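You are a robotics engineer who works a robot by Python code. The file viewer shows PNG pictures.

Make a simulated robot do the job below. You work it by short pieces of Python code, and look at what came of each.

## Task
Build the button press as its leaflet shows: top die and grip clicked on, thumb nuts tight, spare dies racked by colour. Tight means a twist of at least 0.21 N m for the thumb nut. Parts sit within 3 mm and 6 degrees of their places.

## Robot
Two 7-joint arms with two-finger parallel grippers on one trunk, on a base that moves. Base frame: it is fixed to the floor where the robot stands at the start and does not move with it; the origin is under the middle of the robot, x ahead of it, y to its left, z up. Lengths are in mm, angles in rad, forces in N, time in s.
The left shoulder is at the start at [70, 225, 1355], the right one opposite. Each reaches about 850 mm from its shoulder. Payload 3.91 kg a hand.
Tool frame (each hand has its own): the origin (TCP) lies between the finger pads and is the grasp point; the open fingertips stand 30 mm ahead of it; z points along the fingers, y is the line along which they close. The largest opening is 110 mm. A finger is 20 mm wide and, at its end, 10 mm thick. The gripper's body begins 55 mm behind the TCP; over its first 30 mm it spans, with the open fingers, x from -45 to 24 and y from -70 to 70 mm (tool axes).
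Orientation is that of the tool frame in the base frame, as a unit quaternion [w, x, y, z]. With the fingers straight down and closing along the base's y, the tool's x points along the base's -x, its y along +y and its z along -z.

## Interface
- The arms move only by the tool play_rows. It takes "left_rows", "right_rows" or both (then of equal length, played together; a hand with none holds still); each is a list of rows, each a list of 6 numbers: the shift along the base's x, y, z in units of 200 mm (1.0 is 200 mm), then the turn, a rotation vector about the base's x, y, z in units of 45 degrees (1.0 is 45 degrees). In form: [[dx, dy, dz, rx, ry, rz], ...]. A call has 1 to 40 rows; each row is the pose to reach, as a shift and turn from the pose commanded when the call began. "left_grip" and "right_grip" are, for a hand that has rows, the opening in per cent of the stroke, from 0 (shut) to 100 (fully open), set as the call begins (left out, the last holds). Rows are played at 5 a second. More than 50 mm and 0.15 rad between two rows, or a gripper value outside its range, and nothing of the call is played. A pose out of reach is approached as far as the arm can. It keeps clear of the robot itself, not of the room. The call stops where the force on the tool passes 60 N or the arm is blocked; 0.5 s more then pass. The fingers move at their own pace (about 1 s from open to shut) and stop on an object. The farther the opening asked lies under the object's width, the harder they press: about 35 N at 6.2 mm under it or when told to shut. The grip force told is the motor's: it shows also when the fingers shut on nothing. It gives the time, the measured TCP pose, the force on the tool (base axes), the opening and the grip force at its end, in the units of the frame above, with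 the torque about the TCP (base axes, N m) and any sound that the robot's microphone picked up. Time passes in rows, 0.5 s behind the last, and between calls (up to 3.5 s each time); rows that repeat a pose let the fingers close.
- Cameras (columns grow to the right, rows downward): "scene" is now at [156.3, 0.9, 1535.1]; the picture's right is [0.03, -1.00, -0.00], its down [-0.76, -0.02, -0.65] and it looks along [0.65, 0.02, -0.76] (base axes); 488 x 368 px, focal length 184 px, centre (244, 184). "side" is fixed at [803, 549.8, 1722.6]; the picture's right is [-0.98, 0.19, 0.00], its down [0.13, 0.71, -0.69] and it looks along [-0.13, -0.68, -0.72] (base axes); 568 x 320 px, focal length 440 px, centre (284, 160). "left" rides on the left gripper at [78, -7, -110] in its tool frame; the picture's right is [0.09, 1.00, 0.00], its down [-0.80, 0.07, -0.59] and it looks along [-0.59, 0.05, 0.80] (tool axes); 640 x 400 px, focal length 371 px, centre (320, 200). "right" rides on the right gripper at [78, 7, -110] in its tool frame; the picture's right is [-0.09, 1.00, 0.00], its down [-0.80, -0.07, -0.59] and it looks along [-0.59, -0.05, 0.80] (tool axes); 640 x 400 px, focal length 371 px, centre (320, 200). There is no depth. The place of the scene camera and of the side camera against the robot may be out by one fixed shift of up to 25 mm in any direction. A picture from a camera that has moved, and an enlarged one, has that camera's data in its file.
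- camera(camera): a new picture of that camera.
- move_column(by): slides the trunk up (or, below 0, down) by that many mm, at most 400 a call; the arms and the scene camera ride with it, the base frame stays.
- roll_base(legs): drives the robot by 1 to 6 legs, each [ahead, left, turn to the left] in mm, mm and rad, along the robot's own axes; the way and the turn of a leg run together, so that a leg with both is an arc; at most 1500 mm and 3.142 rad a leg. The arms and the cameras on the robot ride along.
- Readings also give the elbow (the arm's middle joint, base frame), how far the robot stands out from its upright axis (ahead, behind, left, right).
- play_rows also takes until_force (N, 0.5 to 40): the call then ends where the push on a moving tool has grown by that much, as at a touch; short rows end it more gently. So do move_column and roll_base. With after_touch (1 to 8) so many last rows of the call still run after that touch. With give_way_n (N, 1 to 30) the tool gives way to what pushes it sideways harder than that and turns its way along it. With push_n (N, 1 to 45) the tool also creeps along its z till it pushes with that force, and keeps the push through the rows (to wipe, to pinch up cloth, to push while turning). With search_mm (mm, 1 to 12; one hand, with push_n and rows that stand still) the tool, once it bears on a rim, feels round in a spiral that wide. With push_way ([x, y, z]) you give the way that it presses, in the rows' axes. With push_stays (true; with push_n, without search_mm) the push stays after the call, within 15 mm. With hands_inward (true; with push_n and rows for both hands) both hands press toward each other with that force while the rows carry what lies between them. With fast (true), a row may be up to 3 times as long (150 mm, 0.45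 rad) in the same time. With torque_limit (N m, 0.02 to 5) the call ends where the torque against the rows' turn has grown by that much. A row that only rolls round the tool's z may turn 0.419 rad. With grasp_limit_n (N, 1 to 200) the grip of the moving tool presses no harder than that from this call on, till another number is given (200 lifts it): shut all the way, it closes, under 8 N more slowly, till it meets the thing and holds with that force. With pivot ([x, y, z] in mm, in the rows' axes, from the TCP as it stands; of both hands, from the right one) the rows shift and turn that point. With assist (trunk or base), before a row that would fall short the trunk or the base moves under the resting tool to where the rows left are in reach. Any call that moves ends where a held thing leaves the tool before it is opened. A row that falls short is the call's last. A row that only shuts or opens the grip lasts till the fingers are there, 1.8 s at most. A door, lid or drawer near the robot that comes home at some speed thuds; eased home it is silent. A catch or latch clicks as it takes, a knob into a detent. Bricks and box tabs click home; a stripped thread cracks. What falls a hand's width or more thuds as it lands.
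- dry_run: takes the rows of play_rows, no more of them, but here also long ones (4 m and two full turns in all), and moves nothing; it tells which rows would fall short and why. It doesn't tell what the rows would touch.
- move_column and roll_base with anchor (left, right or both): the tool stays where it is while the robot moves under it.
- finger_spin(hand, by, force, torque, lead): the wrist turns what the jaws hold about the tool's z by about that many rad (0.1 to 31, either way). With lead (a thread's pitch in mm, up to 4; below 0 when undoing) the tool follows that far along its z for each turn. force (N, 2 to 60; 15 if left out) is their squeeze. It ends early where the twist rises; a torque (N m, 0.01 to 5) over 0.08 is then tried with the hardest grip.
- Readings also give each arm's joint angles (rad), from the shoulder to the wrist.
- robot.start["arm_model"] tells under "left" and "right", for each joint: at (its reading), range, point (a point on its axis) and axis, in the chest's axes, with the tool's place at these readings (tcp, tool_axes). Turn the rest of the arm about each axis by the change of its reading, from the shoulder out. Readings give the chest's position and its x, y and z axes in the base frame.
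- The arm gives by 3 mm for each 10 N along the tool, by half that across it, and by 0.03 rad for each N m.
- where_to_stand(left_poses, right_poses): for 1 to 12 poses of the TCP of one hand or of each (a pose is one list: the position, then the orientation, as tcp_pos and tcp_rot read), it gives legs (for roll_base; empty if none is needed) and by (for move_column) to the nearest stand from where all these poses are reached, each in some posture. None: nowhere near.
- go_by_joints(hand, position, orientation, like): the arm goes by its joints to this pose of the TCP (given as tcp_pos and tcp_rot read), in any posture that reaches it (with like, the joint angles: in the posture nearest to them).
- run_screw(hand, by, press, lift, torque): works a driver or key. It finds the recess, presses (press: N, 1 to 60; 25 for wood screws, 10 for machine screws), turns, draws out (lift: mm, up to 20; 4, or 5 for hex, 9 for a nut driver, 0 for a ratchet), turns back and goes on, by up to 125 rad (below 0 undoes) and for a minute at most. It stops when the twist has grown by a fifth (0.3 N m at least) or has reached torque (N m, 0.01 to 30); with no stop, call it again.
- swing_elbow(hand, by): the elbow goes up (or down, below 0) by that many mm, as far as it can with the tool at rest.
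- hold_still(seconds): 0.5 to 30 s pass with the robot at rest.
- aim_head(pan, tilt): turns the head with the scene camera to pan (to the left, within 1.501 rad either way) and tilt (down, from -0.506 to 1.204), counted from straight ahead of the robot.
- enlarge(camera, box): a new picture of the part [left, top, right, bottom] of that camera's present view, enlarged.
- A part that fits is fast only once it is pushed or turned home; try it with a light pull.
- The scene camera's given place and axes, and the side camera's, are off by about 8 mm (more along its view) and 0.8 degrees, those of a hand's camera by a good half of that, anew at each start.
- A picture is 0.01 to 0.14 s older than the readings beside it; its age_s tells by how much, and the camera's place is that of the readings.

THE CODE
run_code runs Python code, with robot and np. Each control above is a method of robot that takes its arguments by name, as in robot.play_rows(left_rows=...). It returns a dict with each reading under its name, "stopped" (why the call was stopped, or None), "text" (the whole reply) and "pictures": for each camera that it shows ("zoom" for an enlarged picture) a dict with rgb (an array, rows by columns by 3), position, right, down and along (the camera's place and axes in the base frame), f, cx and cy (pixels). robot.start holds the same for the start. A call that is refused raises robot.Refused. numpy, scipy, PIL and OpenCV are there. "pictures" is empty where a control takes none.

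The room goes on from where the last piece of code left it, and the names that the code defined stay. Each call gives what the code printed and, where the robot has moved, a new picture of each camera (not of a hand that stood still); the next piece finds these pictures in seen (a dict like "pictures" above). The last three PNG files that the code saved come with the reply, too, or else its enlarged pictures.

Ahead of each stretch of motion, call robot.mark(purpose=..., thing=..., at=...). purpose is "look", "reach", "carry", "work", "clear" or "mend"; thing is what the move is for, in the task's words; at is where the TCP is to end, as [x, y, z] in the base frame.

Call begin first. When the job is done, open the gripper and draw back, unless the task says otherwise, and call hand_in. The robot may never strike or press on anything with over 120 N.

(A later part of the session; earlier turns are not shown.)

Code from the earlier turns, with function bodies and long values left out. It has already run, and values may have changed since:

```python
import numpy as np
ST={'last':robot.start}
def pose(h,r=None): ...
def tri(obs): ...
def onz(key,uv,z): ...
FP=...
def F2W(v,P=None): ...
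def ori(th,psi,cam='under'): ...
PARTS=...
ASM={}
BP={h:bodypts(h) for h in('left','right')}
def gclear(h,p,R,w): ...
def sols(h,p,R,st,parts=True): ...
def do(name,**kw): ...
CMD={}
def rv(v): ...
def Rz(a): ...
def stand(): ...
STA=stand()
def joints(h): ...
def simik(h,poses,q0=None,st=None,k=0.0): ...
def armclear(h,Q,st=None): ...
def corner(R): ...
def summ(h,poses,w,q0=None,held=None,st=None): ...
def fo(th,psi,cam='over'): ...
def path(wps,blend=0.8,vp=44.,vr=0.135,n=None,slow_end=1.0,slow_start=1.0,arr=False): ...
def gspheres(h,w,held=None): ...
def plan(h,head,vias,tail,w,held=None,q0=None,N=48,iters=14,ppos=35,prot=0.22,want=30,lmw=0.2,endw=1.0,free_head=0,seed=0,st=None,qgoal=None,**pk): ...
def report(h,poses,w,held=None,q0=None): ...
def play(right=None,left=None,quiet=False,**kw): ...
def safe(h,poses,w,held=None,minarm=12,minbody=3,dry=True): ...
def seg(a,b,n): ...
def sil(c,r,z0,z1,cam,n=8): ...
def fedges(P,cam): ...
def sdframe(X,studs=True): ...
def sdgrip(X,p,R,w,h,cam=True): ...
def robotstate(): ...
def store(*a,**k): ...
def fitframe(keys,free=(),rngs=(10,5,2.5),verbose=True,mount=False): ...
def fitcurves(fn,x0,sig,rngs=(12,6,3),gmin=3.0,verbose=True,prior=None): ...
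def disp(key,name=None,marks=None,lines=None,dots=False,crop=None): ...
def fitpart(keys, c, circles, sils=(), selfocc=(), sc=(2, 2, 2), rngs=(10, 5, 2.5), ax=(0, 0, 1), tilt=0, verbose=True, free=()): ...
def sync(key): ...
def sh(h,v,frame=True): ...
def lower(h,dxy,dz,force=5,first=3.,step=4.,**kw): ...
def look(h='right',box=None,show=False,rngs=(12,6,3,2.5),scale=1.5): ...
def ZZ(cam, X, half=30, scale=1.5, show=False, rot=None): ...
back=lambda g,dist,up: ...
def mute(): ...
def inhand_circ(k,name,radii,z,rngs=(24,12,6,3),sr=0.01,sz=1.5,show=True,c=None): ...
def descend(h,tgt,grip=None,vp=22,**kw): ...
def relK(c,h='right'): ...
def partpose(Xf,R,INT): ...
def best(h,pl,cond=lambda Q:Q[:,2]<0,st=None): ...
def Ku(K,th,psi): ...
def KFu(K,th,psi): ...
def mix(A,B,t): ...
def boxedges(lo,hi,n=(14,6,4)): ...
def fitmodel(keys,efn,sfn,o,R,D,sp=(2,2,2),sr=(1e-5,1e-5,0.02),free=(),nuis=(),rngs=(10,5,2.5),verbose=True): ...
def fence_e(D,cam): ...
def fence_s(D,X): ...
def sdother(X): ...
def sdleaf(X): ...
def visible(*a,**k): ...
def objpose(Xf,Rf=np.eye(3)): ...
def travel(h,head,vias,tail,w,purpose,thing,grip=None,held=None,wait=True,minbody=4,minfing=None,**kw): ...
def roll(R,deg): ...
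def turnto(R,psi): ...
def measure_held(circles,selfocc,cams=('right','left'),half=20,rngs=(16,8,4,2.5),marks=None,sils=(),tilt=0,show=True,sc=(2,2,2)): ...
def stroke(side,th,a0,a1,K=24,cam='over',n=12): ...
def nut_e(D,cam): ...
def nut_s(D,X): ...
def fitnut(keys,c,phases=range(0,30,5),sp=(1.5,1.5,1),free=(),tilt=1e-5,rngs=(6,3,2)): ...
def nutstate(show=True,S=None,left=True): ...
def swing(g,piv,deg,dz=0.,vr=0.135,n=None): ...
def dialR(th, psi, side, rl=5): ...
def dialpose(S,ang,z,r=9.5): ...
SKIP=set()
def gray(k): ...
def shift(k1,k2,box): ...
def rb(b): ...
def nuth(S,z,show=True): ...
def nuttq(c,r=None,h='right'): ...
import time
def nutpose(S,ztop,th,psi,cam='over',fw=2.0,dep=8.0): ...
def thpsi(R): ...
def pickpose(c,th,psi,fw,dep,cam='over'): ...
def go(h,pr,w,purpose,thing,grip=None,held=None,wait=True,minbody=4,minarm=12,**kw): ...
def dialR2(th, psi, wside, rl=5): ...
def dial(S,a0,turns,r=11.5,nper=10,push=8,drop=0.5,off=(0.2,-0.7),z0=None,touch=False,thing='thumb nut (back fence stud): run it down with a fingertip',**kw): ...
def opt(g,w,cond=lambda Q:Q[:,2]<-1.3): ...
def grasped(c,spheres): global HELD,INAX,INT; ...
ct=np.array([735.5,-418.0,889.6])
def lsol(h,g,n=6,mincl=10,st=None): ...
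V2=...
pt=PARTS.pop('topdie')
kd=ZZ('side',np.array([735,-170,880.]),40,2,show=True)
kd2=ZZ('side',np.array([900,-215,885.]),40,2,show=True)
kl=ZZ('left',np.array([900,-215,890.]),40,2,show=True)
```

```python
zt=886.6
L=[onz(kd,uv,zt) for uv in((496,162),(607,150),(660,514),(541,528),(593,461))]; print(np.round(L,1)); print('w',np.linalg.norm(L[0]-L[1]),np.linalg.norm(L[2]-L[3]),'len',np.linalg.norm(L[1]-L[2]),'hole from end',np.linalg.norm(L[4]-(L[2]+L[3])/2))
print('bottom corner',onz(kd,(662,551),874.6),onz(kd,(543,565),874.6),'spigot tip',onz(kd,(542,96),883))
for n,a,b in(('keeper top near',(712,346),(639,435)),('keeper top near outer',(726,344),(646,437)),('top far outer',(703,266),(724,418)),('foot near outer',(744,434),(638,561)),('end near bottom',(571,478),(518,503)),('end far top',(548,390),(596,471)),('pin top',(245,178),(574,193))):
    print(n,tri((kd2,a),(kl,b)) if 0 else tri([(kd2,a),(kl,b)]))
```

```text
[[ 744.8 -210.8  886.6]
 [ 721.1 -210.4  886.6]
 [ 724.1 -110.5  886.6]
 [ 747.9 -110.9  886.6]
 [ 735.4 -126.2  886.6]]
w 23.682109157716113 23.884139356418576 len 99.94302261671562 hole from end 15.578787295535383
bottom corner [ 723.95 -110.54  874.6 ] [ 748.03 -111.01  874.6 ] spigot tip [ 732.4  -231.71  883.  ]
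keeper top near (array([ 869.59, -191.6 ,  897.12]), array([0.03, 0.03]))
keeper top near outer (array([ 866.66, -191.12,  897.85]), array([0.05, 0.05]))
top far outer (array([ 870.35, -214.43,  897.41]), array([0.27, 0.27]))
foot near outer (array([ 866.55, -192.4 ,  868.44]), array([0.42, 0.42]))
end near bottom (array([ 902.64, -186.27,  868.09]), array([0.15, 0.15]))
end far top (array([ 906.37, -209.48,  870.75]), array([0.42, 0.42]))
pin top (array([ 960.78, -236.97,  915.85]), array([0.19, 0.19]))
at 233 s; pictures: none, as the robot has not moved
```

```python
def Ry(a): return rv(np.array([0,a,0.]))
def Rx(a): return rv(np.array([a,0,0.]))
FY=Rz(FP['yaw']); D90=np.pi/2
def rel(o,Ro,Kl,th,psi,cam='over'):
    # tool pose from a grasp given in the part's tray-upright axes
    Rl=ori(th,psi,cam); pl=np.array(Kl,float)-Rl@corner(Rl); return (o+Ro@pl,Ro@Rl)
LEV0=(np.array([735.5,-126.5,880.6]),Rz(np.radians(-1.7))); LEV1=(F2W((0,52.1,210.3)),FY@Ry(-D90))
KP0=(np.array([868.5,-203.2,868.6]),Rz(np.radians(9.4))); KP1=(F2W((-36.8,52.4,241.3)),FY@Ry(D90))
PIN0=np.array([960.5,-236.,916.]); GR0=np.array([889.6,-285.4,868.6])
JOBS={}
JOBS['die']=[((th,a,b),[pickpose(ct,th,a,fw,20),pickpose(ct+[0,0,35],th,a,fw,20)],[pickpose(F2W((0,0,82.5)),th,b,fw,20)]) for th,fw in((57,4),) for a in(-100,75,85,95) for b in(20,40)]
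JOBS['lever']=[((th,cam),[rel(*LEV0,(0,-80,-5.3),th,90,cam)],[rel(*LEV1,(0,-80,-5.3),th,90,cam),rel(LEV1[0]+[0,0,35],LEV1[1],(0,-80,-5.3),th,90,cam)]) for th in(25,35,45,55) for cam in('over','under')]
JOBS['keeper']=[((th,cam),[rel(*KP0,(8,0,4),th,0,cam)],[rel(*KP1,(8,0,4),th,0,cam),rel(KP1[0]+[0,0,22],KP1[1],(8,0,4),th,0,cam)]) for th in(25,35,45,55) for cam in('over','under')]
JOBS['pin']=[((th,a,ro),[rel(PIN0,np.eye(3),(0,0,-9),th,a)],[rel(F2W((-29-d,52.1,210.3)),FY@Rx(np.radians(ro))@Ry(-D90),(0,0,-9),th,180) for d in(6,40)]) for th in(15,30,45) for a in(0,30,60) for ro in(0,45,90,135,180,-45,-90)]
JOBS['nut3']=[((th,a),[pickpose(np.array([716.4,-468.3,884.]),th,90,1,8)],[pickpose(F2W((-18.4,52.4,z)),th,a,1,8) for z in(257,277)]) for th in(0.01,30) for a in(0,45,90,135)]
JOBS['grip']=[((th,a,ro),[rel(GR0,np.eye(3),(0,0,60),th,a)],[rel(F2W((0,-32-d,210.3)),FY@Ry(np.radians(ro))@Rx(D90),(0,0,60),th,-90) for d in(0,26)]) for th in(55,70) for a in(30,60,90) for ro in(0,-30,-60)]
NAT=lambda Q:(Q[:,2]<0)&(Q[:,0]>0.2)
def sc1(g,st,h='right',cond=NAT):
    Q,cl,lm,pw=sols(h,*g,st)
    if not len(Q): return -50,None
    m=cond(Q)
    if not m.any(): return -50,None
    s=np.minimum(cl,200*lm)[m]; i=s.argmax(); return s[i],Q[m][i]
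ST['useother']=False; SKIP.update(['topdie','lever','keeper','keeper2','pin','nut3','grip'])
for n,J in JOBS.items():
    print(n); res=[]
    for o,A,B in J:
        ba=min(gclear('right',*g_,30)[0].min() for g_ in A); bb=min(gclear('right',*g_,30)[0].min() for g_ in B)
        a=[sc1(g_,STA) for g_ in A]; b=[sc1(g_,STA) for g_ in B]; res.append((min(min(x[0] for x in a+b),3*ba,3*bb),o,round(ba),round(bb),[round(x[0]) for x in a],[round(x[0]) for x in b],thpsi(B[0][1]),b[0][1]))
    for r_ in sorted(res,key=lambda r:-r[0])[:7]: print('   ',round(r_[0]),*r_[1:])
ST['useother']=True; SKIP.clear()
```

```text
die
    14 (57, 85, 20) 20 27 [28, 14] [18] (57, 20) [ 0.99  0.52 -2.03  1.56  1.29 -1.76 -1.98]
    14 (57, 85, 40) 20 24 [28, 14] [58] (57, 40) [ 1.42  0.49 -2.25  1.77 -1.13 -1.25  0.33]
    5 (57, -100, 20) 20 27 [20, 5] [18] (57, 20) [ 0.99  0.52 -2.03  1.56  1.29 -1.76 -1.98]
    5 (57, -100, 40) 20 24 [20, 5] [58] (57, 40) [ 1.42  0.49 -2.25  1.77 -1.13 -1.25  0.33]
    3 (57, 75, 20) 18 27 [3, 4] [18] (57, 20) [ 0.99  0.52 -2.03  1.56  1.29 -1.76 -1.98]
    3 (57, 75, 40) 18 24 [3, 4] [58] (57, 40) [ 1.42  0.49 -2.25  1.77 -1.13 -1.25  0.33]
    -50 (57, 95, 20) 20 27 [-50, -50] [18] (57, 20) [ 0.99  0.52 -2.03  1.56  1.29 -1.76 -1.98]
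lever
    9 (45, 'over') 38 67 [28] [9, 12] (90, 45) [ 1.58  0.59 -2.5   2.06 -0.48 -1.96 -1.78]
    8 (45, 'under') 36 39 [28] [8, 11] (90, 45) [ 1.56  0.61 -2.47  2.06 -0.52 -1.96  1.38]
    8 (55, 'under') 9 14 [25] [8, 8] (90, 55) [ 1.59  0.59 -2.52  2.07 -0.91 -1.96  1.78]
    4 (55, 'over') 24 49 [24] [4, 11] (90, 55) [ 1.55  0.62 -2.46  2.06 -1.02 -1.98 -1.31]
    -50 (25, 'over') 54 63 [44] [-50, -50] (90, 25) None
    -50 (25, 'under') 54 63 [44] [-50, -50] (90, 25) None
    -50 (35, 'over') 53 66 [33] [-50, -50] (90, 35) None
keeper
    54 (25, 'under') 74 41 [68] [55, 54] (65, 180) [ 1.6   0.57 -2.29  0.83 -0.46  1.62 -2.59]
    52 (25, 'over') 64 41 [68] [53, 52] (65, 180) [ 1.6   0.57 -2.3   0.83 -0.44  1.62  0.57]
    46 (35, 'over') 50 46 [67] [48, 46] (55, -180) [ 1.68  0.48 -2.33  0.81 -0.99  1.5   0.1 ]
    43 (35, 'under') 55 46 [67] [43, 43] (55, -180) [ 1.72  0.54 -2.34  0.92 -0.73  1.47 -2.79]
    40 (45, 'over') 35 53 [40] [64, 61] (45, -180) [ 1.76  0.52 -2.25  0.94 -1.1   1.25  0.1 ]
    39 (45, 'under') 35 53 [40] [41, 39] (45, -180) [ 1.82  0.56 -2.36  1.05 -0.8   1.28 -2.79]
    21 (55, 'over') 20 57 [21] [66, 66] (35, -180) [ 1.82  0.56 -2.18  1.08 -1.14  1.01  0.17]
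pin
    35 (45, 0, 45) 76 61 [69] [35, 36] (60, 35) [ 1.31  0.56 -2.09  1.86  1.29 -1.8   1.91]
    35 (45, 60, 45) 33 61 [68] [35, 36] (60, 35) [ 1.31  0.56 -2.09  1.86  1.29 -1.8   1.91]
    21 (45, 0, 90) 76 55 [69] [32, 21] (90, 45) [ 1.54  0.44 -2.39  1.87 -0.27 -1.85 -2.05]
    21 (45, 60, 90) 33 55 [68] [32, 21] (90, 45) [ 1.54  0.44 -2.39  1.87 -0.27 -1.85 -2.05]
    14 (45, 0, 0) 76 60 [69] [15, 14] (45, 0) [ 1.95 -0.12 -2.46  1.44 -1.39  0.1  -2.17]
    14 (45, 60, 0) 33 60 [68] [15, 14] (45, 0) [ 1.95 -0.12 -2.46  1.44 -1.39  0.1  -2.17]
    5 (30, 0, 45) 40 67 [70] [18, 5] (69, 22) [ 1.07  0.57 -1.64  1.79 -0.02 -1.92  2.86]
nut3
    43 (0.01, 0) 39 78 [43] [57, 55] (0, 0) [ 2.08  0.45 -2.28  1.44 -1.16  0.51  0.51]
    43 (0.01, 45) 39 78 [43] [56, 47] (0, 45) [ 2.08  0.45 -2.29  1.45 -1.16  0.51 -0.27]
    43 (0.01, 90) 39 78 [43] [56, 47] (0, 90) [ 2.08  0.45 -2.29  1.45 -1.15  0.51 -1.05]
    43 (0.01, 135) 39 78 [43] [59, 55] (0, 135) [ 2.07  0.46 -2.27  1.44 -1.17  0.5  -1.85]
    24 (30, 0) 72 78 [24] [34, 30] (30, 0) [ 2.13  0.14 -2.4   1.54 -1.29  0.24  0.78]
    24 (30, 45) 72 78 [24] [62, 63] (30, 45) [ 2.14  0.55 -2.25  1.87 -1.11 -0.18  0.03]
    24 (30, 90) 72 78 [24] [90, 92] (30, 90) [ 1.95  0.97 -2.02  1.91 -0.92 -0.1  -1.07]
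grip
    23 (55, 30, 0) 72 18 [33] [33, 23] (35, 90) [ 2.14  1.72 -2.34  2.35 -0.86 -0.29  1.65]
    21 (55, 60, 0) 82 18 [21] [33, 23] (35, 90) [ 2.14  1.72 -2.34  2.35 -0.86 -0.29  1.65]
    18 (55, 30, -60) 72 70 [33] [30, 18] (66, 39) [ 0.52  1.08 -1.07  2.36 -1.28 -1.79  1.65]
    18 (55, 60, -60) 82 70 [21] [30, 18] (66, 39) [ 0.52  1.08 -1.07  2.36 -1.28 -1.79  1.65]
    14 (70, 30, 0) 39 36 [14] [53, 42] (20, 90) [ 1.51  1.42 -1.58  2.23 -1.2  -0.17  1.92]
    14 (70, 30, -60) 39 91 [14] [20, 20] (62, 23) [ 1.04  1.08 -1.76  2.34  0.02 -1.9   0.71]
    13 (70, 30, -30) 39 62 [14] [28, 13] (36, 36) [ 2.11  0.84 -2.36  2.37 -1.31 -0.58  2.52]
at 233 s; pictures: none, as the robot has not moved
```

```python
ST['useother']=False; SKIP.update(['topdie','lever','keeper','keeper2','pin','nut3','grip','white','blue','red','yellow'])
J2={}
J2['die']=([[pickpose(ct,57,a,4,20),pickpose(ct+[0,0,35],57,a,4,20)] for a in(-100,70,85)],[[pickpose(F2W((0,0,82.5)),57,b,4,20)] for b in(20,40)])
J2['lever']=([[rel(*LEV0,(0,-80,-5.3),42,90)]],[[rel(*LEV1,(0,-80,-5.3),42,90),rel(LEV1[0]+[0,0,35],LEV1[1],(0,-80,-5.3),42,90)]])
J2['pin']=([[rel(PIN0,np.eye(3),(0,0,-9),35,30)]],[[rel(F2W((-29-d,52.1,210.3)),FY@Rx(np.radians(ro))@Ry(-D90),(0,0,-9),35,180) for d in(6,40)] for ro in(0,45)])
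J2['keeper']=([[rel(*KP0,(8,0,4),35,0)]],[[rel(*KP1,(8,0,4),35,0)]])
J2['nut3']=([[pickpose(np.array([716.4,-468.3,884.]),0.01,90,1,8)]],[[pickpose(F2W((-18.4,52.4,270)),0.01,45,1,8)]])
J2['grip']=([[rel(GR0,np.eye(3),(0,0,60),58,a)] for a in(30,70)],[[rel(F2W((0,-32-d,210.3)),FY@Ry(np.radians(ro))@Rx(D90),(0,0,60),58,-90) for d in(0,26)] for ro in(0,-30)])
J2['dies']=([[pickpose(np.array([953.6,-473,897.]),35,a,1,10)] for a in(0,30)],[[pickpose(F2W((-54,b,12)),35,a,1,10) for b in(28,-74)] for a in(10,40)])
def stscore(st):
    return {n:[max(min(sc1(g_,st)[0] for g_ in G) for G in side) for side in J] for n,J in J2.items()}
t0=time.time(); print(stscore(STA),time.time()-t0)
ST['useother']=True; SKIP.clear()
```

```text
{'die': [np.float64(14.269835273042286), np.float64(58.166775769365046)], 'lever': [np.float64(30.551606567427328), np.float64(7.2731927966101395)], 'pin': [np.float64(72.27859073161454), np.float64(18.656667372881408)], 'keeper': [np.float64(66.93080290351762), np.float64(47.50467916042291)], 'nut3': [np.float64(43.28995812110706), np.float64(51.684406825372875)], 'grip': [np.float64(41.38968254459492), np.float64(25.080546072028564)], 'dies': [np.float64(73.11717344051016), np.float64(45.25327511812574)]} 0.4791877269744873
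at 233 s; pictures: none, as the robot has not moved
```

```python
import itertools
ST['useother']=False; SKIP.update(['topdie','lever','keeper','keeper2','pin','nut3','grip','white','blue','red','yellow'])
SR={}; t0=time.time()
for st in itertools.product((100,166),(-340,-263,-190),(0.7,0.92,1.125,1.35),(1290,1384)):
    SR[st]=stscore(st)
print(time.time()-t0)
ST['useother']=True; SKIP.clear()
def show(SR,key,n=12):
    for st,v in sorted(SR.items(),key=lambda kv:-key(kv[1]))[:n]: print(st,round(key(v)),{k:[int(round(a)) for a in x] for k,x in v.items()})
show(SR,lambda v:min(min(x) for x in v.values()))
print(); show(SR,lambda v:min(min(x) for k,x in v.items() if k!='die'),8)
print(); show(SR,lambda v:min(v['die']),6); print(); show(SR,lambda v:min(v['lever']),6); print(); show(SR,lambda v:min(v['pin']),6)
```

```text
13.441113471984863
(166, -190, 0.7, 1384) 19 {'die': [46, 57], 'lever': [19, 27], 'pin': [43, 39], 'keeper': [41, 46], 'nut3': [42, 73], 'grip': [47, 50], 'dies': [71, 52]}
(166, -263, 0.92, 1384) 16 {'die': [16, 66], 'lever': [29, 29], 'pin': [66, 37], 'keeper': [67, 43], 'nut3': [44, 60], 'grip': [51, 52], 'dies': [57, 53]}
(166, -340, 1.35, 1384) 15 {'die': [16, 68], 'lever': [40, 15], 'pin': [76, 25], 'keeper': [17, 46], 'nut3': [39, 40], 'grip': [40, 37], 'dies': [75, 51]}
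(166, -340, 1.125, 1290) 13 {'die': [28, 46], 'lever': [33, 38], 'pin': [42, 13], 'keeper': [23, 41], 'nut3': [45, 21], 'grip': [74, 26], 'dies': [100, 57]}
(166, -263, 1.125, 1290) 10 {'die': [25, 17], 'lever': [27, 15], 'pin': [58, 10], 'keeper': [57, 34], 'nut3': [39, 32], 'grip': [54, 13], 'dies': [79, 40]}
(100, -340, 1.35, 1290) 10 {'die': [16, 56], 'lever': [15, 43], 'pin': [47, 27], 'keeper': [36, 39], 'nut3': [38, 10], 'grip': [28, 57], 'dies': [59, 46]}
(100, -263, 1.125, 1290) 9 {'die': [40, 54], 'lever': [9, 40], 'pin': [29, 22], 'keeper': [29, 42], 'nut3': [41, 28], 'grip': [25, 49], 'dies': [48, 47]}
(166, -190, 0.7, 1290) 9 {'die': [75, 57], 'lever': [9, 40], 'pin': [30, 10], 'keeper': [22, 43], 'nut3': [42, 60], 'grip': [34, 39], 'dies': [72, 55]}
(166, -263, 0.92, 1290) 8 {'die': [48, 45], 'lever': [24, 37], 'pin': [46, 8], 'keeper': [43, 42], 'nut3': [44, 46], 'grip': [66, 41], 'dies': [94, 51]}
(166, -263, 1.125, 1384) 7 {'die': [14, 58], 'lever': [31, 7], 'pin': [72, 19], 'keeper': [67, 48], 'nut3': [43, 52], 'grip': [41, 25], 'dies': [73, 45]}
(100, -340, 1.35, 1384) 7 {'die': [7, 76], 'lever': [22, 36], 'pin': [56, 52], 'keeper': [47, 46], 'nut3': [41, 35], 'grip': [28, 66], 'dies': [51, 75]}
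(100, -263, 1.35, 1290) 3 {'die': [19, 38], 'lever': [12, 17], 'pin': [46, 13], 'keeper': [46, 33], 'nut3': [26, 3], 'grip': [18, 34], 'dies': [37, 39]}

(166, -263, 0.92, 1384) 29 {'die': [16, 66], 'lever': [29, 29], 'pin': [66, 37], 'keeper': [67, 43], 'nut3': [44, 60], 'grip': [51, 52], 'dies': [57, 53]}
(100, -340, 1.35, 1384) 22 {'die': [7, 76], 'lever': [22, 36], 'pin': [56, 52], 'keeper': [47, 46], 'nut3': [41, 35], 'grip': [28, 66], 'dies': [51, 75]}
(166, -190, 0.7, 1384) 19 {'die': [46, 57], 'lever': [19, 27], 'pin': [43, 39], 'keeper': [41, 46], 'nut3': [42, 73], 'grip': [47, 50], 'dies': [71, 52]}
(166, -340, 1.35, 1384) 15 {'die': [16, 68], 'lever': [40, 15], 'pin': [76, 25], 'keeper': [17, 46], 'nut3': [39, 40], 'grip': [40, 37], 'dies': [75, 51]}
(166, -340, 1.125, 1290) 13 {'die': [28, 46], 'lever': [33, 38], 'pin': [42, 13], 'keeper': [23, 41], 'nut3': [45, 21], 'grip': [74, 26], 'dies': [100, 57]}
(166, -263, 1.125, 1290) 10 {'die': [25, 17], 'lever': [27, 15], 'pin': [58, 10], 'keeper': [57, 34], 'nut3': [39, 32], 'grip': [54, 13], 'dies': [79, 40]}
(100, -340, 1.35, 1290) 10 {'die': [16, 56], 'lever': [15, 43], 'pin': [47, 27], 'keeper': [36, 39], 'nut3': [38, 10], 'grip': [28, 57], 'dies': [59, 46]}
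(100, -263, 1.125, 1290) 9 {'die': [40, 54], 'lever': [9, 40], 'pin': [29, 22], 'keeper': [29, 42], 'nut3': [41, 28], 'grip': [25, 49], 'dies': [48, 47]}

(100, -340, 0.7, 1384) 87 {'die': [106, 87], 'lever': [14, 89], 'pin': [20, 58], 'keeper': [31, -50], 'nut3': [46, -50], 'grip': [36, 112], 'dies': [80, 53]}
(100, -263, 0.7, 1290) 86 {'die': [94, 86], 'lever': [3, 66], 'pin': [28, 63], 'keeper': [20, -50], 'nut3': [41, -50], 'grip': [27, 68], 'dies': [64, 83]}
(100, -340, 0.92, 1290) 86 {'die': [101, 86], 'lever': [9, 79], 'pin': [33, 64], 'keeper': [27, -50], 'nut3': [44, 24], 'grip': [45, 76], 'dies': [86, 82]}
(100, -340, 0.7, 1290) 84 {'die': [84, 88], 'lever': [10, 69], 'pin': [23, 66], 'keeper': [16, -50], 'nut3': [43, -50], 'grip': [46, 95], 'dies': [86, 73]}
(100, -340, 0.92, 1384) 82 {'die': [82, 113], 'lever': [19, 81], 'pin': [40, 97], 'keeper': [38, -50], 'nut3': [41, 33], 'grip': [49, 90], 'dies': [87, 85]}
(100, -263, 0.7, 1384) 82 {'die': [82, 108], 'lever': [9, 81], 'pin': [38, 90], 'keeper': [27, -50], 'nut3': [43, 14], 'grip': [28, 83], 'dies': [56, 85]}

(166, -340, 0.92, 1384) 37 {'die': [70, 81], 'lever': [37, 57], 'pin': [62, 64], 'keeper': [59, -50], 'nut3': [45, 13], 'grip': [82, 72], 'dies': [94, 76]}
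(166, -340, 0.7, 1384) 34 {'die': [106, 80], 'lever': [34, 58], 'pin': [54, 38], 'keeper': [48, -50], 'nut3': [46, -50], 'grip': [79, 93], 'dies': [119, 50]}
(166, -340, 1.125, 1290) 33 {'die': [28, 46], 'lever': [33, 38], 'pin': [42, 13], 'keeper': [23, 41], 'nut3': [45, 21], 'grip': [74, 26], 'dies': [100, 57]}
(166, -340, 0.92, 1290) 29 {'die': [105, 69], 'lever': [29, 51], 'pin': [60, 37], 'keeper': [35, -50], 'nut3': [46, -50], 'grip': [79, 64], 'dies': [118, 70]}
(166, -263, 0.92, 1384) 29 {'die': [16, 66], 'lever': [29, 29], 'pin': [66, 37], 'keeper': [67, 43], 'nut3': [44, 60], 'grip': [51, 52], 'dies': [57, 53]}
(166, -340, 0.7, 1290) 27 {'die': [106, 71], 'lever': [27, 58], 'pin': [62, 46], 'keeper': [46, -50], 'nut3': [-50, -50], 'grip': [76, 90], 'dies': [118, 55]}

(166, -340, 0.92, 1384) 62 {'die': [70, 81], 'lever': [37, 57], 'pin': [62, 64], 'keeper': [59, -50], 'nut3': [45, 13], 'grip': [82, 72], 'dies': [94, 76]}
(166, -263, 0.7, 1384) 53 {'die': [91, 75], 'lever': [27, 52], 'pin': [53, 60], 'keeper': [52, -50], 'nut3': [-50, 17], 'grip': [65, 66], 'dies': [100, 67]}
(100, -340, 1.35, 1384) 52 {'die': [7, 76], 'lever': [22, 36], 'pin': [56, 52], 'keeper': [47, 46], 'nut3': [41, 35], 'grip': [28, 66], 'dies': [51, 75]}
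(100, -340, 1.125, 1384) 52 {'die': [19, 87], 'lever': [19, 54], 'pin': [52, 67], 'keeper': [43, -50], 'nut3': [41, 33], 'grip': [35, 66], 'dies': [48, 87]}
(100, -263, 1.125, 1384) 48 {'die': [17, 65], 'lever': [8, 25], 'pin': [48, 48], 'keeper': [45, 46], 'nut3': [42, 43], 'grip': [-33, 61], 'dies': [45, 65]}
(166, -340, 0.7, 1290) 46 {'die': [106, 71], 'lever': [27, 58], 'pin': [62, 46], 'keeper': [46, -50], 'nut3': [-50, -50], 'grip': [76, 90], 'dies': [118, 55]}
at 233 s; pictures: none, as the robot has not moved
```

```python
ST['useother']=False; SKIP.update(['topdie','lever','keeper','keeper2','pin','nut3','grip','white','blue','red','yellow'])
SR2={}
for st in itertools.product((166,),(-290,-263,-235,-210),(0.74,0.8,0.86,0.92,0.98),(1350,1384,1415)):
    SR2[st]=stscore(st)
ST['useother']=True; SKIP.clear()
show(SR2,lambda v:min(min(x) for x in v.values())+0.1*np.mean([min(x) for x in v.values()]),14)
print(); show({k:v for k,v in SR2.items() if k[1]==-263},lambda v:min(min(x) for x in v.values()),15)
```

```text
(166, -290, 0.92, 1384) 37 {'die': [32, 71], 'lever': [32, 39], 'pin': [69, 46], 'keeper': [62, 46], 'nut3': [45, 54], 'grip': [72, 62], 'dies': [81, 64]}
(166, -263, 0.86, 1384) 33 {'die': [34, 66], 'lever': [28, 37], 'pin': [63, 43], 'keeper': [63, 48], 'nut3': [43, 58], 'grip': [66, 60], 'dies': [81, 61]}
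(166, -263, 0.8, 1350) 32 {'die': [77, 69], 'lever': [27, 45], 'pin': [54, 40], 'keeper': [59, 44], 'nut3': [45, 52], 'grip': [66, 62], 'dies': [79, 63]}
(166, -235, 0.8, 1415) 31 {'die': [26, 65], 'lever': [26, 30], 'pin': [60, 48], 'keeper': [59, 46], 'nut3': [42, 69], 'grip': [56, 62], 'dies': [66, 66]}
(166, -235, 0.8, 1384) 30 {'die': [36, 64], 'lever': [25, 33], 'pin': [56, 41], 'keeper': [58, 49], 'nut3': [43, 66], 'grip': [60, 55], 'dies': [76, 56]}
(166, -235, 0.74, 1384) 29 {'die': [73, 66], 'lever': [24, 39], 'pin': [51, 47], 'keeper': [52, 44], 'nut3': [43, 60], 'grip': [60, 63], 'dies': [91, 57]}
(166, -263, 0.86, 1415) 28 {'die': [24, 70], 'lever': [29, 34], 'pin': [65, 51], 'keeper': [66, 41], 'nut3': [43, 61], 'grip': [62, 66], 'dies': [70, 68]}
(166, -210, 0.74, 1415) 28 {'die': [25, 65], 'lever': [23, 30], 'pin': [50, 47], 'keeper': [54, 45], 'nut3': [41, 69], 'grip': [49, 61], 'dies': [68, 64]}
(166, -235, 0.74, 1350) 27 {'die': [79, 67], 'lever': [23, 42], 'pin': [46, 38], 'keeper': [51, 49], 'nut3': [44, 58], 'grip': [58, 56], 'dies': [93, 56]}
(166, -210, 0.74, 1384) 25 {'die': [39, 59], 'lever': [21, 30], 'pin': [49, 40], 'keeper': [52, 48], 'nut3': [43, 67], 'grip': [53, 51], 'dies': [72, 54]}
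(166, -235, 0.86, 1350) 24 {'die': [20, 61], 'lever': [22, 26], 'pin': [48, 25], 'keeper': [50, 40], 'nut3': [45, 63], 'grip': [55, 40], 'dies': [67, 53]}
(166, -210, 0.74, 1350) 23 {'die': [56, 61], 'lever': [19, 32], 'pin': [40, 31], 'keeper': [45, 41], 'nut3': [44, 66], 'grip': [53, 45], 'dies': [78, 52]}
(166, -263, 0.98, 1350) 22 {'die': [19, 62], 'lever': [27, 24], 'pin': [49, 21], 'keeper': [59, 44], 'nut3': [45, 51], 'grip': [40, 39], 'dies': [69, 51]}
(166, -210, 0.86, 1350) 21 {'die': [22, 57], 'lever': [20, 19], 'pin': [38, 18], 'keeper': [45, 42], 'nut3': [44, 64], 'grip': [41, 30], 'dies': [54, 47]}

(166, -263, 0.86, 1384) 28 {'die': [34, 66], 'lever': [28, 37], 'pin': [63, 43], 'keeper': [63, 48], 'nut3': [43, 58], 'grip': [66, 60], 'dies': [81, 61]}
(166, -263, 0.8, 1350) 27 {'die': [77, 69], 'lever': [27, 45], 'pin': [54, 40], 'keeper': [59, 44], 'nut3': [45, 52], 'grip': [66, 62], 'dies': [79, 63]}
(166, -263, 0.86, 1415) 24 {'die': [24, 70], 'lever': [29, 34], 'pin': [65, 51], 'keeper': [66, 41], 'nut3': [43, 61], 'grip': [62, 66], 'dies': [70, 68]}
(166, -263, 0.98, 1350) 19 {'die': [19, 62], 'lever': [27, 24], 'pin': [49, 21], 'keeper': [59, 44], 'nut3': [45, 51], 'grip': [40, 39], 'dies': [69, 51]}
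(166, -263, 0.92, 1384) 16 {'die': [16, 66], 'lever': [29, 29], 'pin': [66, 37], 'keeper': [67, 43], 'nut3': [44, 60], 'grip': [51, 52], 'dies': [57, 53]}
(166, -263, 0.92, 1350) 9 {'die': [16, 64], 'lever': [9, 30], 'pin': [54, 27], 'keeper': [58, 40], 'nut3': [45, 58], 'grip': [18, 47], 'dies': [81, 54]}
(166, -263, 0.98, 1415) 8 {'die': [8, 63], 'lever': [30, 22], 'pin': [72, 39], 'keeper': [67, 44], 'nut3': [42, 59], 'grip': [49, 51], 'dies': [56, 57]}
(166, -263, 0.92, 1415) 4 {'die': [4, 64], 'lever': [30, 28], 'pin': [69, 45], 'keeper': [67, 50], 'nut3': [42, 62], 'grip': [45, 59], 'dies': [57, 59]}
(166, -263, 0.74, 1350) -50 {'die': [91, 73], 'lever': [26, 51], 'pin': [49, 47], 'keeper': [55, -50], 'nut3': [45, 30], 'grip': [63, 66], 'dies': [102, 67]}
(166, -263, 0.74, 1384) -50 {'die': [87, 72], 'lever': [28, 48], 'pin': [56, 56], 'keeper': [55, -50], 'nut3': [44, 34], 'grip': [67, 66], 'dies': [99, 66]}
(166, -263, 0.74, 1415) -50 {'die': [75, 85], 'lever': [28, 46], 'pin': [58, 64], 'keeper': [55, -50], 'nut3': [44, 36], 'grip': [64, 65], 'dies': [97, 71]}
(166, -263, 0.8, 1384) -50 {'die': [63, 69], 'lever': [28, 41], 'pin': [58, 49], 'keeper': [62, -50], 'nut3': [44, 58], 'grip': [68, 66], 'dies': [98, 65]}
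(166, -263, 0.8, 1415) -50 {'die': [54, 79], 'lever': [29, 40], 'pin': [64, 57], 'keeper': [63, -50], 'nut3': [43, 59], 'grip': [64, 66], 'dies': [91, 71]}
(166, -263, 0.86, 1350) -50 {'die': [46, 67], 'lever': [-50, 37], 'pin': [55, 34], 'keeper': [58, 46], 'nut3': [45, 56], 'grip': [65, 54], 'dies': [90, 54]}
(166, -263, 0.98, 1384) -50 {'die': [19, 61], 'lever': [-50, 22], 'pin': [63, 31], 'keeper': [66, 41], 'nut3': [44, 55], 'grip': [50, 45], 'dies': [55, 54]}
at 233 s; pictures: none, as the robot has not moved
```

```python
g=CMD['right']; ST2=(STA[0],STA[1],0.85,STA[3]); B0=np.array([STA[0],STA[1],0])
def ride(g,a): return (B0+Rz(a)@(g[0]-B0),Rz(a)@g[1])
mid=(np.array([790.,30,1130]),fo(32,100)); sk={n:ASM.pop(n) for n in('ring','ramhead')}
prA=path([g,back(g,4,20),(np.array([660,62,1138.]),fo(30,100)),mid],slow_start=1.6,slow_end=1.4); ASM.update(sk); print(summ('right',prA,37)); report('right',prA,37)
qA=simik('right',prA)[0][-1]
for a in np.linspace(0,0.85-STA[2],6):
    st=(STA[0],STA[1],STA[2]+a,STA[3]); gg=ride(mid,a); gl=ride(CMD['left'],a); print(round(a,2),armclear('right',qA,st)[0].round(),gg[0].round(),gclear('right',*gg,37)[0].round(),'left',gl[0].round(),sdframe(BP['left']@gl[1].T+gl[0]).min().round())
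ST['useother']=False
for th,psi,fw in((58,75,3.5),(58,85,3.5)):
    gp=pickpose(ct,th,psi,fw,20); hov=(gp[0]+[0,0,30],gp[1]); g2=ride(mid,0.85-STA[2])
    prB=plan('right',[g2],[(np.array([790,-300,1050.]),fo(46,psi))],[(hov[0]+[6,8,35],hov[1]),hov],37,q0=qA,st=ST2,iters=16,prot=0.25,lmw=0.15,slow_end=1.4,slow_start=1.6); report('right',prB,37)
    print(summ('right',prB+path([hov,gp],vp=20),37,q0=qA,st=ST2))
ST['useother']=True
```

```text
{'n': 8, 'err': 0.0, 'arm': 53, 'at': 0, 'lm': 0.39, 'j': 5, 'lat': 1, 'dq': 0.11, 'qend': array([ 1.17,  1.42, -1.21,  1.56, -1.03,  0.19, -2.  ]), 'el': array([ 689., -370., 1367.])}
body[leaf,frame,parts,room] [ 72.  76. 277. 175.] fing [ 96.   6. 255. 202.]
0.0 [66.] [ 790.   30. 1130.] [111. 184. 277. 175.] left [ 283.  308. 1218.] 360.0
-0.06 [70.] [ 805.   -5. 1130.] [116. 210. 266. 162.] left [ 314.  300. 1218.] 332.0
-0.11 [75.] [ 818.  -40. 1130.] [126. 237. 241. 152.] left [ 345.  291. 1218.] 305.0
-0.17 [67.] [ 830.  -76. 1130.] [136. 265. 216. 144.] left [ 375.  281. 1218.] 279.0
-0.22 [57.] [ 839. -113. 1130.] [143. 294. 196. 134.] left [ 404.  269. 1218.] 254.0
-0.28 [49.] [ 846. -150. 1130.] [150. 323. 182. 127.] left [ 433.  255. 1218.] 229.0
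cost 9.7 {'n': 12, 'err': 0.0, 'arm': 55, 'at': 0, 'lm': 0.21, 'j': 5, 'lat': 11, 'dq': 0.33, 'qend': array([ 0.25,  1.44, -2.02,  1.22,  1.25,  0.4 , -1.55]), 'el': array([ 605., -550., 1329.])}
body[leaf,frame,parts,room] [ 47. 327.  35.  48.] fing [ 47. 279.  13.  31.]
{'n': 15, 'err': 0.0, 'arm': 55, 'at': 0, 'lm': 0.16, 'j': 5, 'lat': 14, 'dq': 0.33, 'qend': array([ 0.19,  1.32, -2.01,  1.06,  1.3 ,  0.35, -1.48]), 'el': array([ 601., -541., 1293.])}
cost 7.2 {'n': 14, 'err': 0.0, 'arm': 54, 'at': 0, 'lm': 0.36, 'j': 5, 'lat': 11, 'dq': 0.33, 'qend': array([-0.44,  1.42, -1.13,  1.14,  1.09,  0.72, -1.66]), 'el': array([ 588., -568., 1325.])}
body[leaf,frame,parts,room] [ 57. 327.  27.  48.] fing [ 51. 288.  13.  31.]
{'n': 17, 'err': 0.0, 'arm': 54, 'at': 0, 'lm': 0.36, 'j': 5, 'lat': 11, 'dq': 0.33, 'qend': array([-0.39,  1.31, -1.11,  1.02,  1.02,  0.78, -1.69]), 'el': array([ 575., -569., 1293.])}
at 233 s; pictures: none, as the robot has not moved
```

```python
ST['useother']=False; q1=np.array([-0.39,1.31,-1.11,1.02,1.02,0.78,-1.69]); VB=ST['vias']
INT2=gp[1].T@(ct-gp[0]); AX=gp[1].T@np.array([0,0,1.]); HELD2=[(*(INT2-10*AX),12)]; pt=PARTS.pop('topdie')
for pp in (35,):
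    gb=partpose((-0.2,-0.2,67),fo(th,pp),INT2); e_=partpose((-0.2,-0.2,82.5),fo(th,pp),INT2)
    pr2=plan('right',[gp,(gp[0]+[0,0,35],gp[1])],V2,[back(gb,45,4),gb],22,HELD2,q0=q1,st=ST2,iters=26,prot=0.3,lmw=0.15,slow_end=1.4,slow_start=1.6); V3=ST['vias']; report('right',pr2,22,HELD2)
    sk={n:ASM.pop(n) for n in('ramtip','ramtip2')}; print(summ('right',pr2+path([gb,e_],vp=8),22,q0=q1,st=ST2),gclear('right',*e_,22),gclear('right',*e_,30)); ASM.update(sk)
    print([(tuple(p.round().astype(int).tolist()),thpsi(R_)) for p,R_ in pr2[::2]]); print(simik('right',pr2,q1,ST2)[0][::2].round(2))
PARTS['topdie']=pt; ST['useother']=True
```

```text
cost 29.4 {'n': 28, 'err': 0.0, 'arm': 45, 'at': 11, 'lm': 0.0, 'j': 5, 'lat': 13, 'dq': 0.35, 'qend': array([ 1.36,  0.12, -2.21,  1.47, -1.01, -1.16,  0.15]), 'el': array([ 587., -156., 1310.])}
body[leaf,frame,parts,room] [46. 25. 29. 30.] fing [48.  9. 14. 13.] held [59.  5. 25. 11.]
{'n': 32, 'err': 0.0, 'arm': 45, 'at': 11, 'lm': 0.0, 'j': 5, 'lat': 13, 'dq': 0.35, 'qend': array([ 1.37,  0.15, -2.17,  1.51, -1.07, -1.17,  0.17]), 'el': array([ 593., -160., 1316.])} (array([ 63.74,  25.46, 197.2 ,  99.43]), array([ 99.11,   0.92, 205.9 ,  82.48])) (array([ 63.74,  25.46, 197.2 ,  99.43]), array([ 95.46,   3.03, 202.22,  82.48]))
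[((733, -441, 906), (58, 85)), ((739, -399, 936), (59, 92)), ((752, -316, 950), (62, 106)), ((759, -236, 977), (64, 115)), ((748, -176, 1036), (53, 115)), ((735, -120, 1099), (41, 113)), ((717, -64, 1160), (28, 106)), ((678, -17, 1199), (19, 78)), ((620, 22, 1223), (18, 45)), ((555, 14, 1196), (24, 66)), ((500, 6, 1155), (33, 74)), ((511, 28, 1076), (42, 56)), ((533, 54, 998), (52, 41)), ((569, 84, 956), (58, 35))]
[[-0.42  1.35 -1.11  1.07  1.05  0.76 -1.68]
 [-0.35  1.48 -1.1   1.23  0.91  0.82 -1.67]
 [-0.08  1.46 -1.03  1.27  0.39  1.02 -1.8 ]
 [ 0.35  1.39 -1.11  1.28 -0.23  1.06 -2.03]
 [ 0.57  1.49 -1.08  1.57 -0.54  0.73 -2.02]
 [ 0.78  1.43 -0.95  1.74 -0.93  0.39 -1.93]
 [ 1.05  1.19 -0.89  1.76 -1.36  0.07 -1.75]
 [ 1.57  0.98 -1.36  1.83 -1.46 -0.06 -1.29]
 [ 1.94  0.68 -1.74  1.86 -1.46 -0.   -0.78]
 [ 1.86  0.76 -1.69  2.12 -1.33 -0.15 -0.4 ]
 [ 1.73  0.76 -1.74  2.32 -1.19 -0.47 -0.1 ]
 [ 1.56  0.52 -1.92  2.15 -1.19 -0.93  0.08]
 [ 1.35  0.27 -2.02  1.78 -1.27 -1.22  0.25]
 [ 1.32  0.13 -2.17  1.5  -1.08 -1.2   0.18]]
at 233 s; pictures: none, as the robot has not moved
```

```python
sk={n:ASM.pop(n) for n in('ring','ramhead')}
r=go('right',prA,37,'clear','ram',grip=33.5); ASM.update(sk)
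a=0.85-STA[2]; print(armclear('right',joints('right'),ST2)[0]); assert armclear('right',joints('right'),ST2)[0][0]>35
gg=ride(CMD['right'],a); gl=ride(CMD['left'],a)
robot.mark(purpose='reach',thing='top die',at=gg[0].tolist())
r=do('roll_base',legs=[[0,0,a]]); print(r['text'])
STA=stand(); print(STA)
for h in('right','left'): print(h,pose(h)[0],{'right':gg,'left':gl}[h][0]); CMD[h]=pose(h)
```

```text
body[leaf,frame,parts,room] [ 72.  68. 277. 175.] fing [ 96.   9. 255. 202.]
right 9 rows, dt 2.6 pos [ 790.5   29.  1129.7] err [ 0.5 -1.  -0.3] [-0.05 -0.19  0.44]  F [-0.5 -0.4 -0.8] M [0.03, 0.0, 0.0] w 36.8 gf 0.0 
  q [ 1.13  1.43 -1.18  1.58 -1.02  0.18 -2.  ] elbow [690.6, -376.1, 1372.7] armclear [66.]
  posture off plan by 0.04
[50.45]
t: 237.0
left_tcp_pos: [430.7, 256.8, 1216.6]
left_tcp_rot: [0.284, 0.368, 0.876, -0.124]
left_ft_force: [-0.1, -0.2, -0.3]
left_moment: [0.03, -0.03, -0.02]
left_gripper_width: 110.2
left_gripper_force: 0.0
left_joint angles: [2.079, 0.703, -2.231, 1.485, -0.731, 0.857, 0.979]
left_elbow: [49.6, 221.2, 1495.8]
right_tcp_pos: [846.2, -146.5, 1129.4]
right_tcp_rot: [-0.183, 0.718, 0.639, 0.207]
right_ft_force: [0.3, 0.4, 0.0]
right_moment: [-0.03, 0.02, 0.02]
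right_gripper_width: 36.8
right_gripper_force: 0.1
right_joint angles: [1.127, 1.431, -1.176, 1.581, -1.016, 0.188, -2.004]
right_elbow: [642.0, -511.4, 1372.2]
trunk travel left (down, up): [-886.0, 54.0]
robot x, y, heading: [165.2, -263.8, 0.851]
stands out: [641.0, 265.0, 488.0, 576.0]
chest position: [170.9, -260.3, 1390.4]
chest axes: [[0.6606, 0.7507, -0.0044], [-0.7507, 0.6606, -0.0001], [0.0028, 0.0034, 1.0]]
head pan, tilt: [-0.798, 0.951]
(165.2, -263.8, 0.851, 1390.4)
right [ 846.2 -146.5 1129.4] [ 846.16 -150.57 1129.97]
left [ 430.7  256.8 1216.6] [ 433.32  254.61 1217.79]
at 237 s; pictures: scene, right, left, side
```

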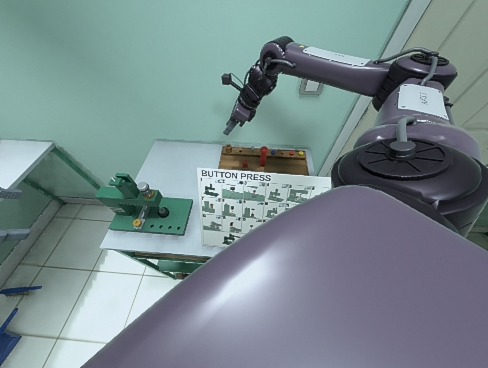

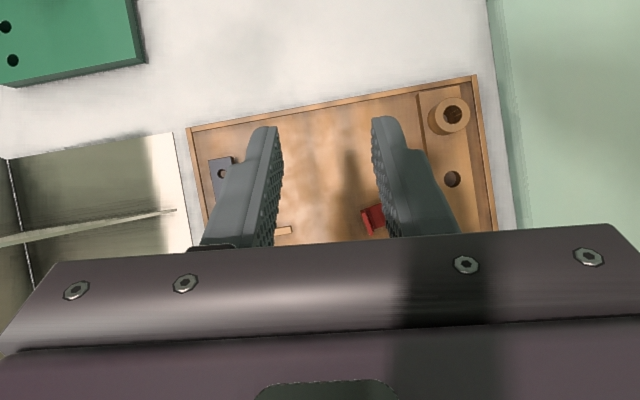

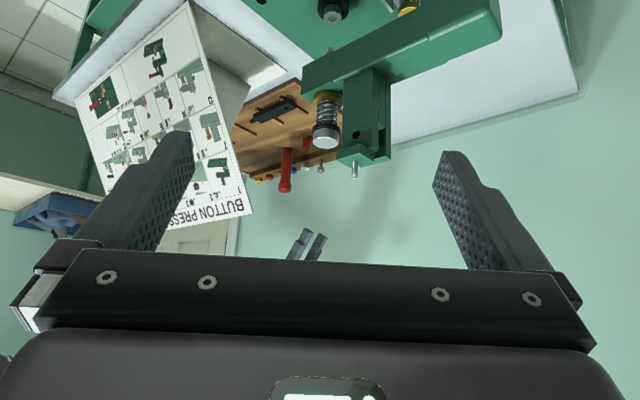

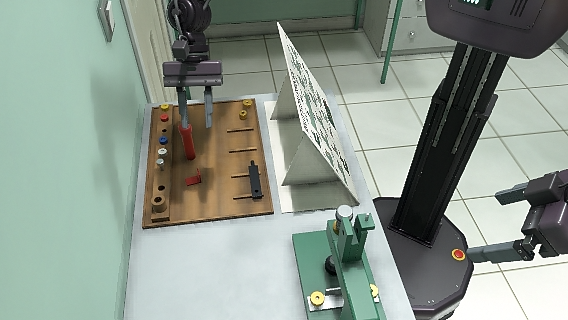

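```python
STA=(165.5,-263.5,0.851,1387.0); k=look('left',box=[200,0,520,200],rngs=(16,8,4,2.5)); k=look('right',box=[0,0,320,200],rngs=(16,8,4,2.5))
th,psi,fw=58,85,3.5; gp=pickpose(ct,th,psi,fw,20); hov=(gp[0]+[0,0,30],gp[1])
prB=plan('right',[CMD['right']],VB,[(hov[0]+[6,8,35],hov[1]),hov],37,iters=12,ppos=20,prot=0.15,lmw=0.2,slow_end=1.4,slow_start=1.6); print(simik('right',prB)[0].round(2))
r=go('right',prB,37,'reach','top die')
k=ZZ('right',ct,30,1.3); sync(k); c=fitpart([k],ct,[(0,10.6),(0,4.2)],sils=[(11,-20,-1)],sc=(3,3,0.5),rngs=(16,8,4,2.5)); print(c); disp(k,dots=True)
```

```text
fit: pts 193 strong 185 inl 176 rms px 0.32
   ('left', 74) [-0.92  0.73 -0.03] [-0.07 -0.06  0.03]
sync left [-0.02 -0.15  0.97] [-0.05 -0.09 -0.11]
  fit: pts 59 strong 59 inl 59 rms px 0.23
   ('right', 74) [ 0.05  0.64 -0.  ] [-0.05 -0.01 -0.01]
sync right [ 0.64 -2.31  0.21] [-0.    0.06  0.01]
cost 6.8 {'n': 14, 'err': 0.0, 'arm': 51, 'at': 0, 'lm': 0.35, 'j': 5, 'lat': 12, 'dq': 0.32, 'qend': array([-0.36,  1.41, -1.23,  1.12,  1.11,  0.71, -1.64]), 'el': array([ 589., -566., 1323.])}
[[ 1.11  1.43 -1.19  1.55 -0.99  0.24 -2.04]
 [ 1.06  1.47 -1.2   1.54 -0.89  0.34 -2.08]
 [ 0.99  1.51 -1.24  1.51 -0.75  0.48 -2.12]
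 [ 0.92  1.52 -1.29  1.45 -0.59  0.67 -2.16]
 [ 0.85  1.5  -1.34  1.37 -0.43  0.85 -2.18]
 [ 0.76  1.46 -1.37  1.25 -0.25  1.04 -2.17]
 [ 0.56  1.4  -1.31  1.12  0.05  1.22 -2.05]
 [ 0.24  1.43 -1.14  1.14  0.34  1.2  -1.9 ]
 [-0.01  1.48 -1.06  1.19  0.62  1.09 -1.75]
 [-0.17  1.52 -1.1   1.23  0.84  0.95 -1.67]
 [-0.28  1.54 -1.16  1.25  1.    0.81 -1.63]
 [-0.36  1.53 -1.23  1.24  1.11  0.69 -1.63]
 [-0.36  1.46 -1.24  1.17  1.12  0.69 -1.64]
 [-0.36  1.41 -1.23  1.12  1.11  0.71 -1.64]]
body[leaf,frame,parts,room] [ 56. 326.  33.  48.] fing [ 51. 287.  13.  31.]
right 14 rows, dt 3.3 pos [ 732.4 -439.8  924.4] err [-0.4   1.69  0.42] [ 0.32 -0.06 -0.05]  F [0.7 0.  0. ] M [0.01, 0.02, 0.01] w 36.8 gf 0.0 
  q [-0.3   1.41 -1.31  1.12  1.14  0.69 -1.64] elbow [593.8, -565.0, 1324.3] armclear [87.]
  posture off plan by 0.08
sync right [0.01 0.93 0.98] [ 0.26 -0.04 -0.02]
  fit: pts 140 strong 140 inl 62 rms px 0.64
[ 734.32 -418.32  888.99]
at 240 s; pictures: scene, right, side, r297.png
```

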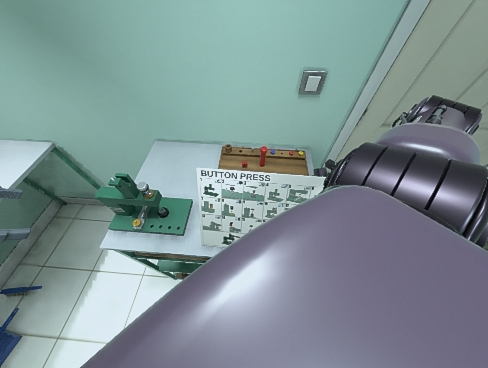

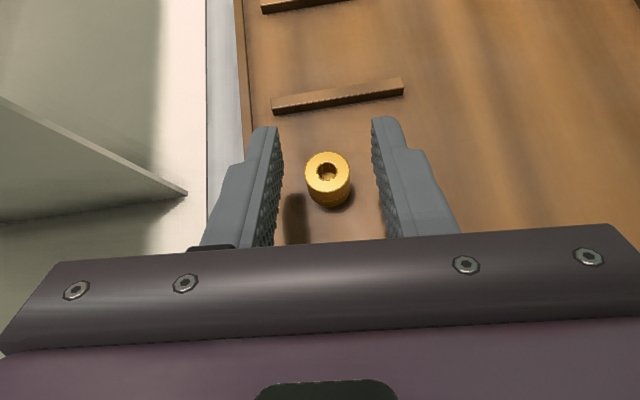

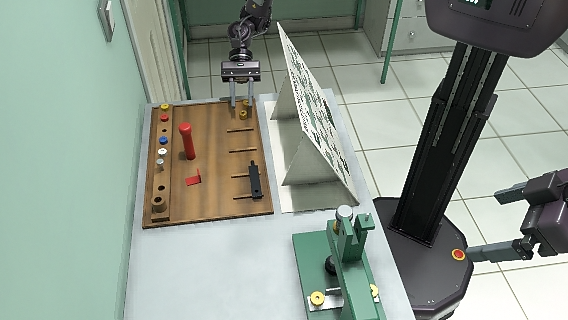

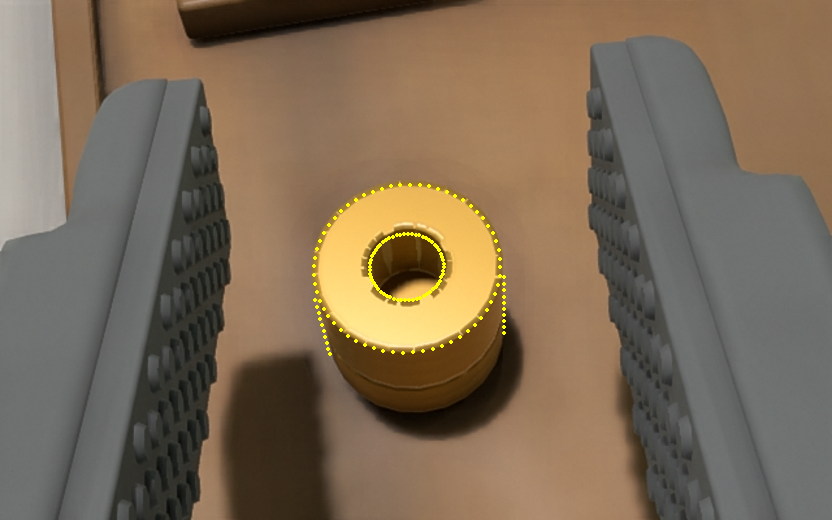

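```python
ct=np.array([734.4,-418.1,889.0]); pt=PARTS.pop('topdie'); gp=pickpose(ct,58,85,4.0,19.4); print(gclear('right',*gp,37))
robot.mark(purpose='reach',thing='top die',at=gp[0].tolist())
r=descend('right',gp,vp=14)
k=ZZ('right',ct,24,1.3); sync(k); c=fitpart([k],ct,[(0,10.3),(0,5.1)],sc=(2,2,0.3),rngs=(10,5,2.5)); print(c,'relK',relK(c)); disp(k,dots=True); kd=ZZ('side',ct,30,1.5,show=True)
```

```text
(array([ 34.49, 479.87,  20.87,  18.47]), array([ 35.37, 417.28,   2.21,   1.  ]))
right 4 rows, dt 1.2 pos [ 730.6 -443.2  892. ] err [-1.04 -1.12 -1.98] [-0.15 -0.01  0.06]  F [ 0.1  0.  -0.1] M [0.03, -0.02, 0.0] w 36.8 gf 0.0 
  q [-0.28  1.29 -1.29  0.98  1.1   0.74 -1.64] elbow [578.6, -565.8, 1291.8] armclear [78.]
sync right [-0.56 -2.07 -1.  ] [-0.15 -0.01  0.05]
  fit: pts 120 strong 115 inl 50 rms px 0.67
[ 734.77 -419.23  889.01] relK [ 5.24  0.93 20.67]
at 241 s; pictures: scene, right, side, r298.png, d299.png
```

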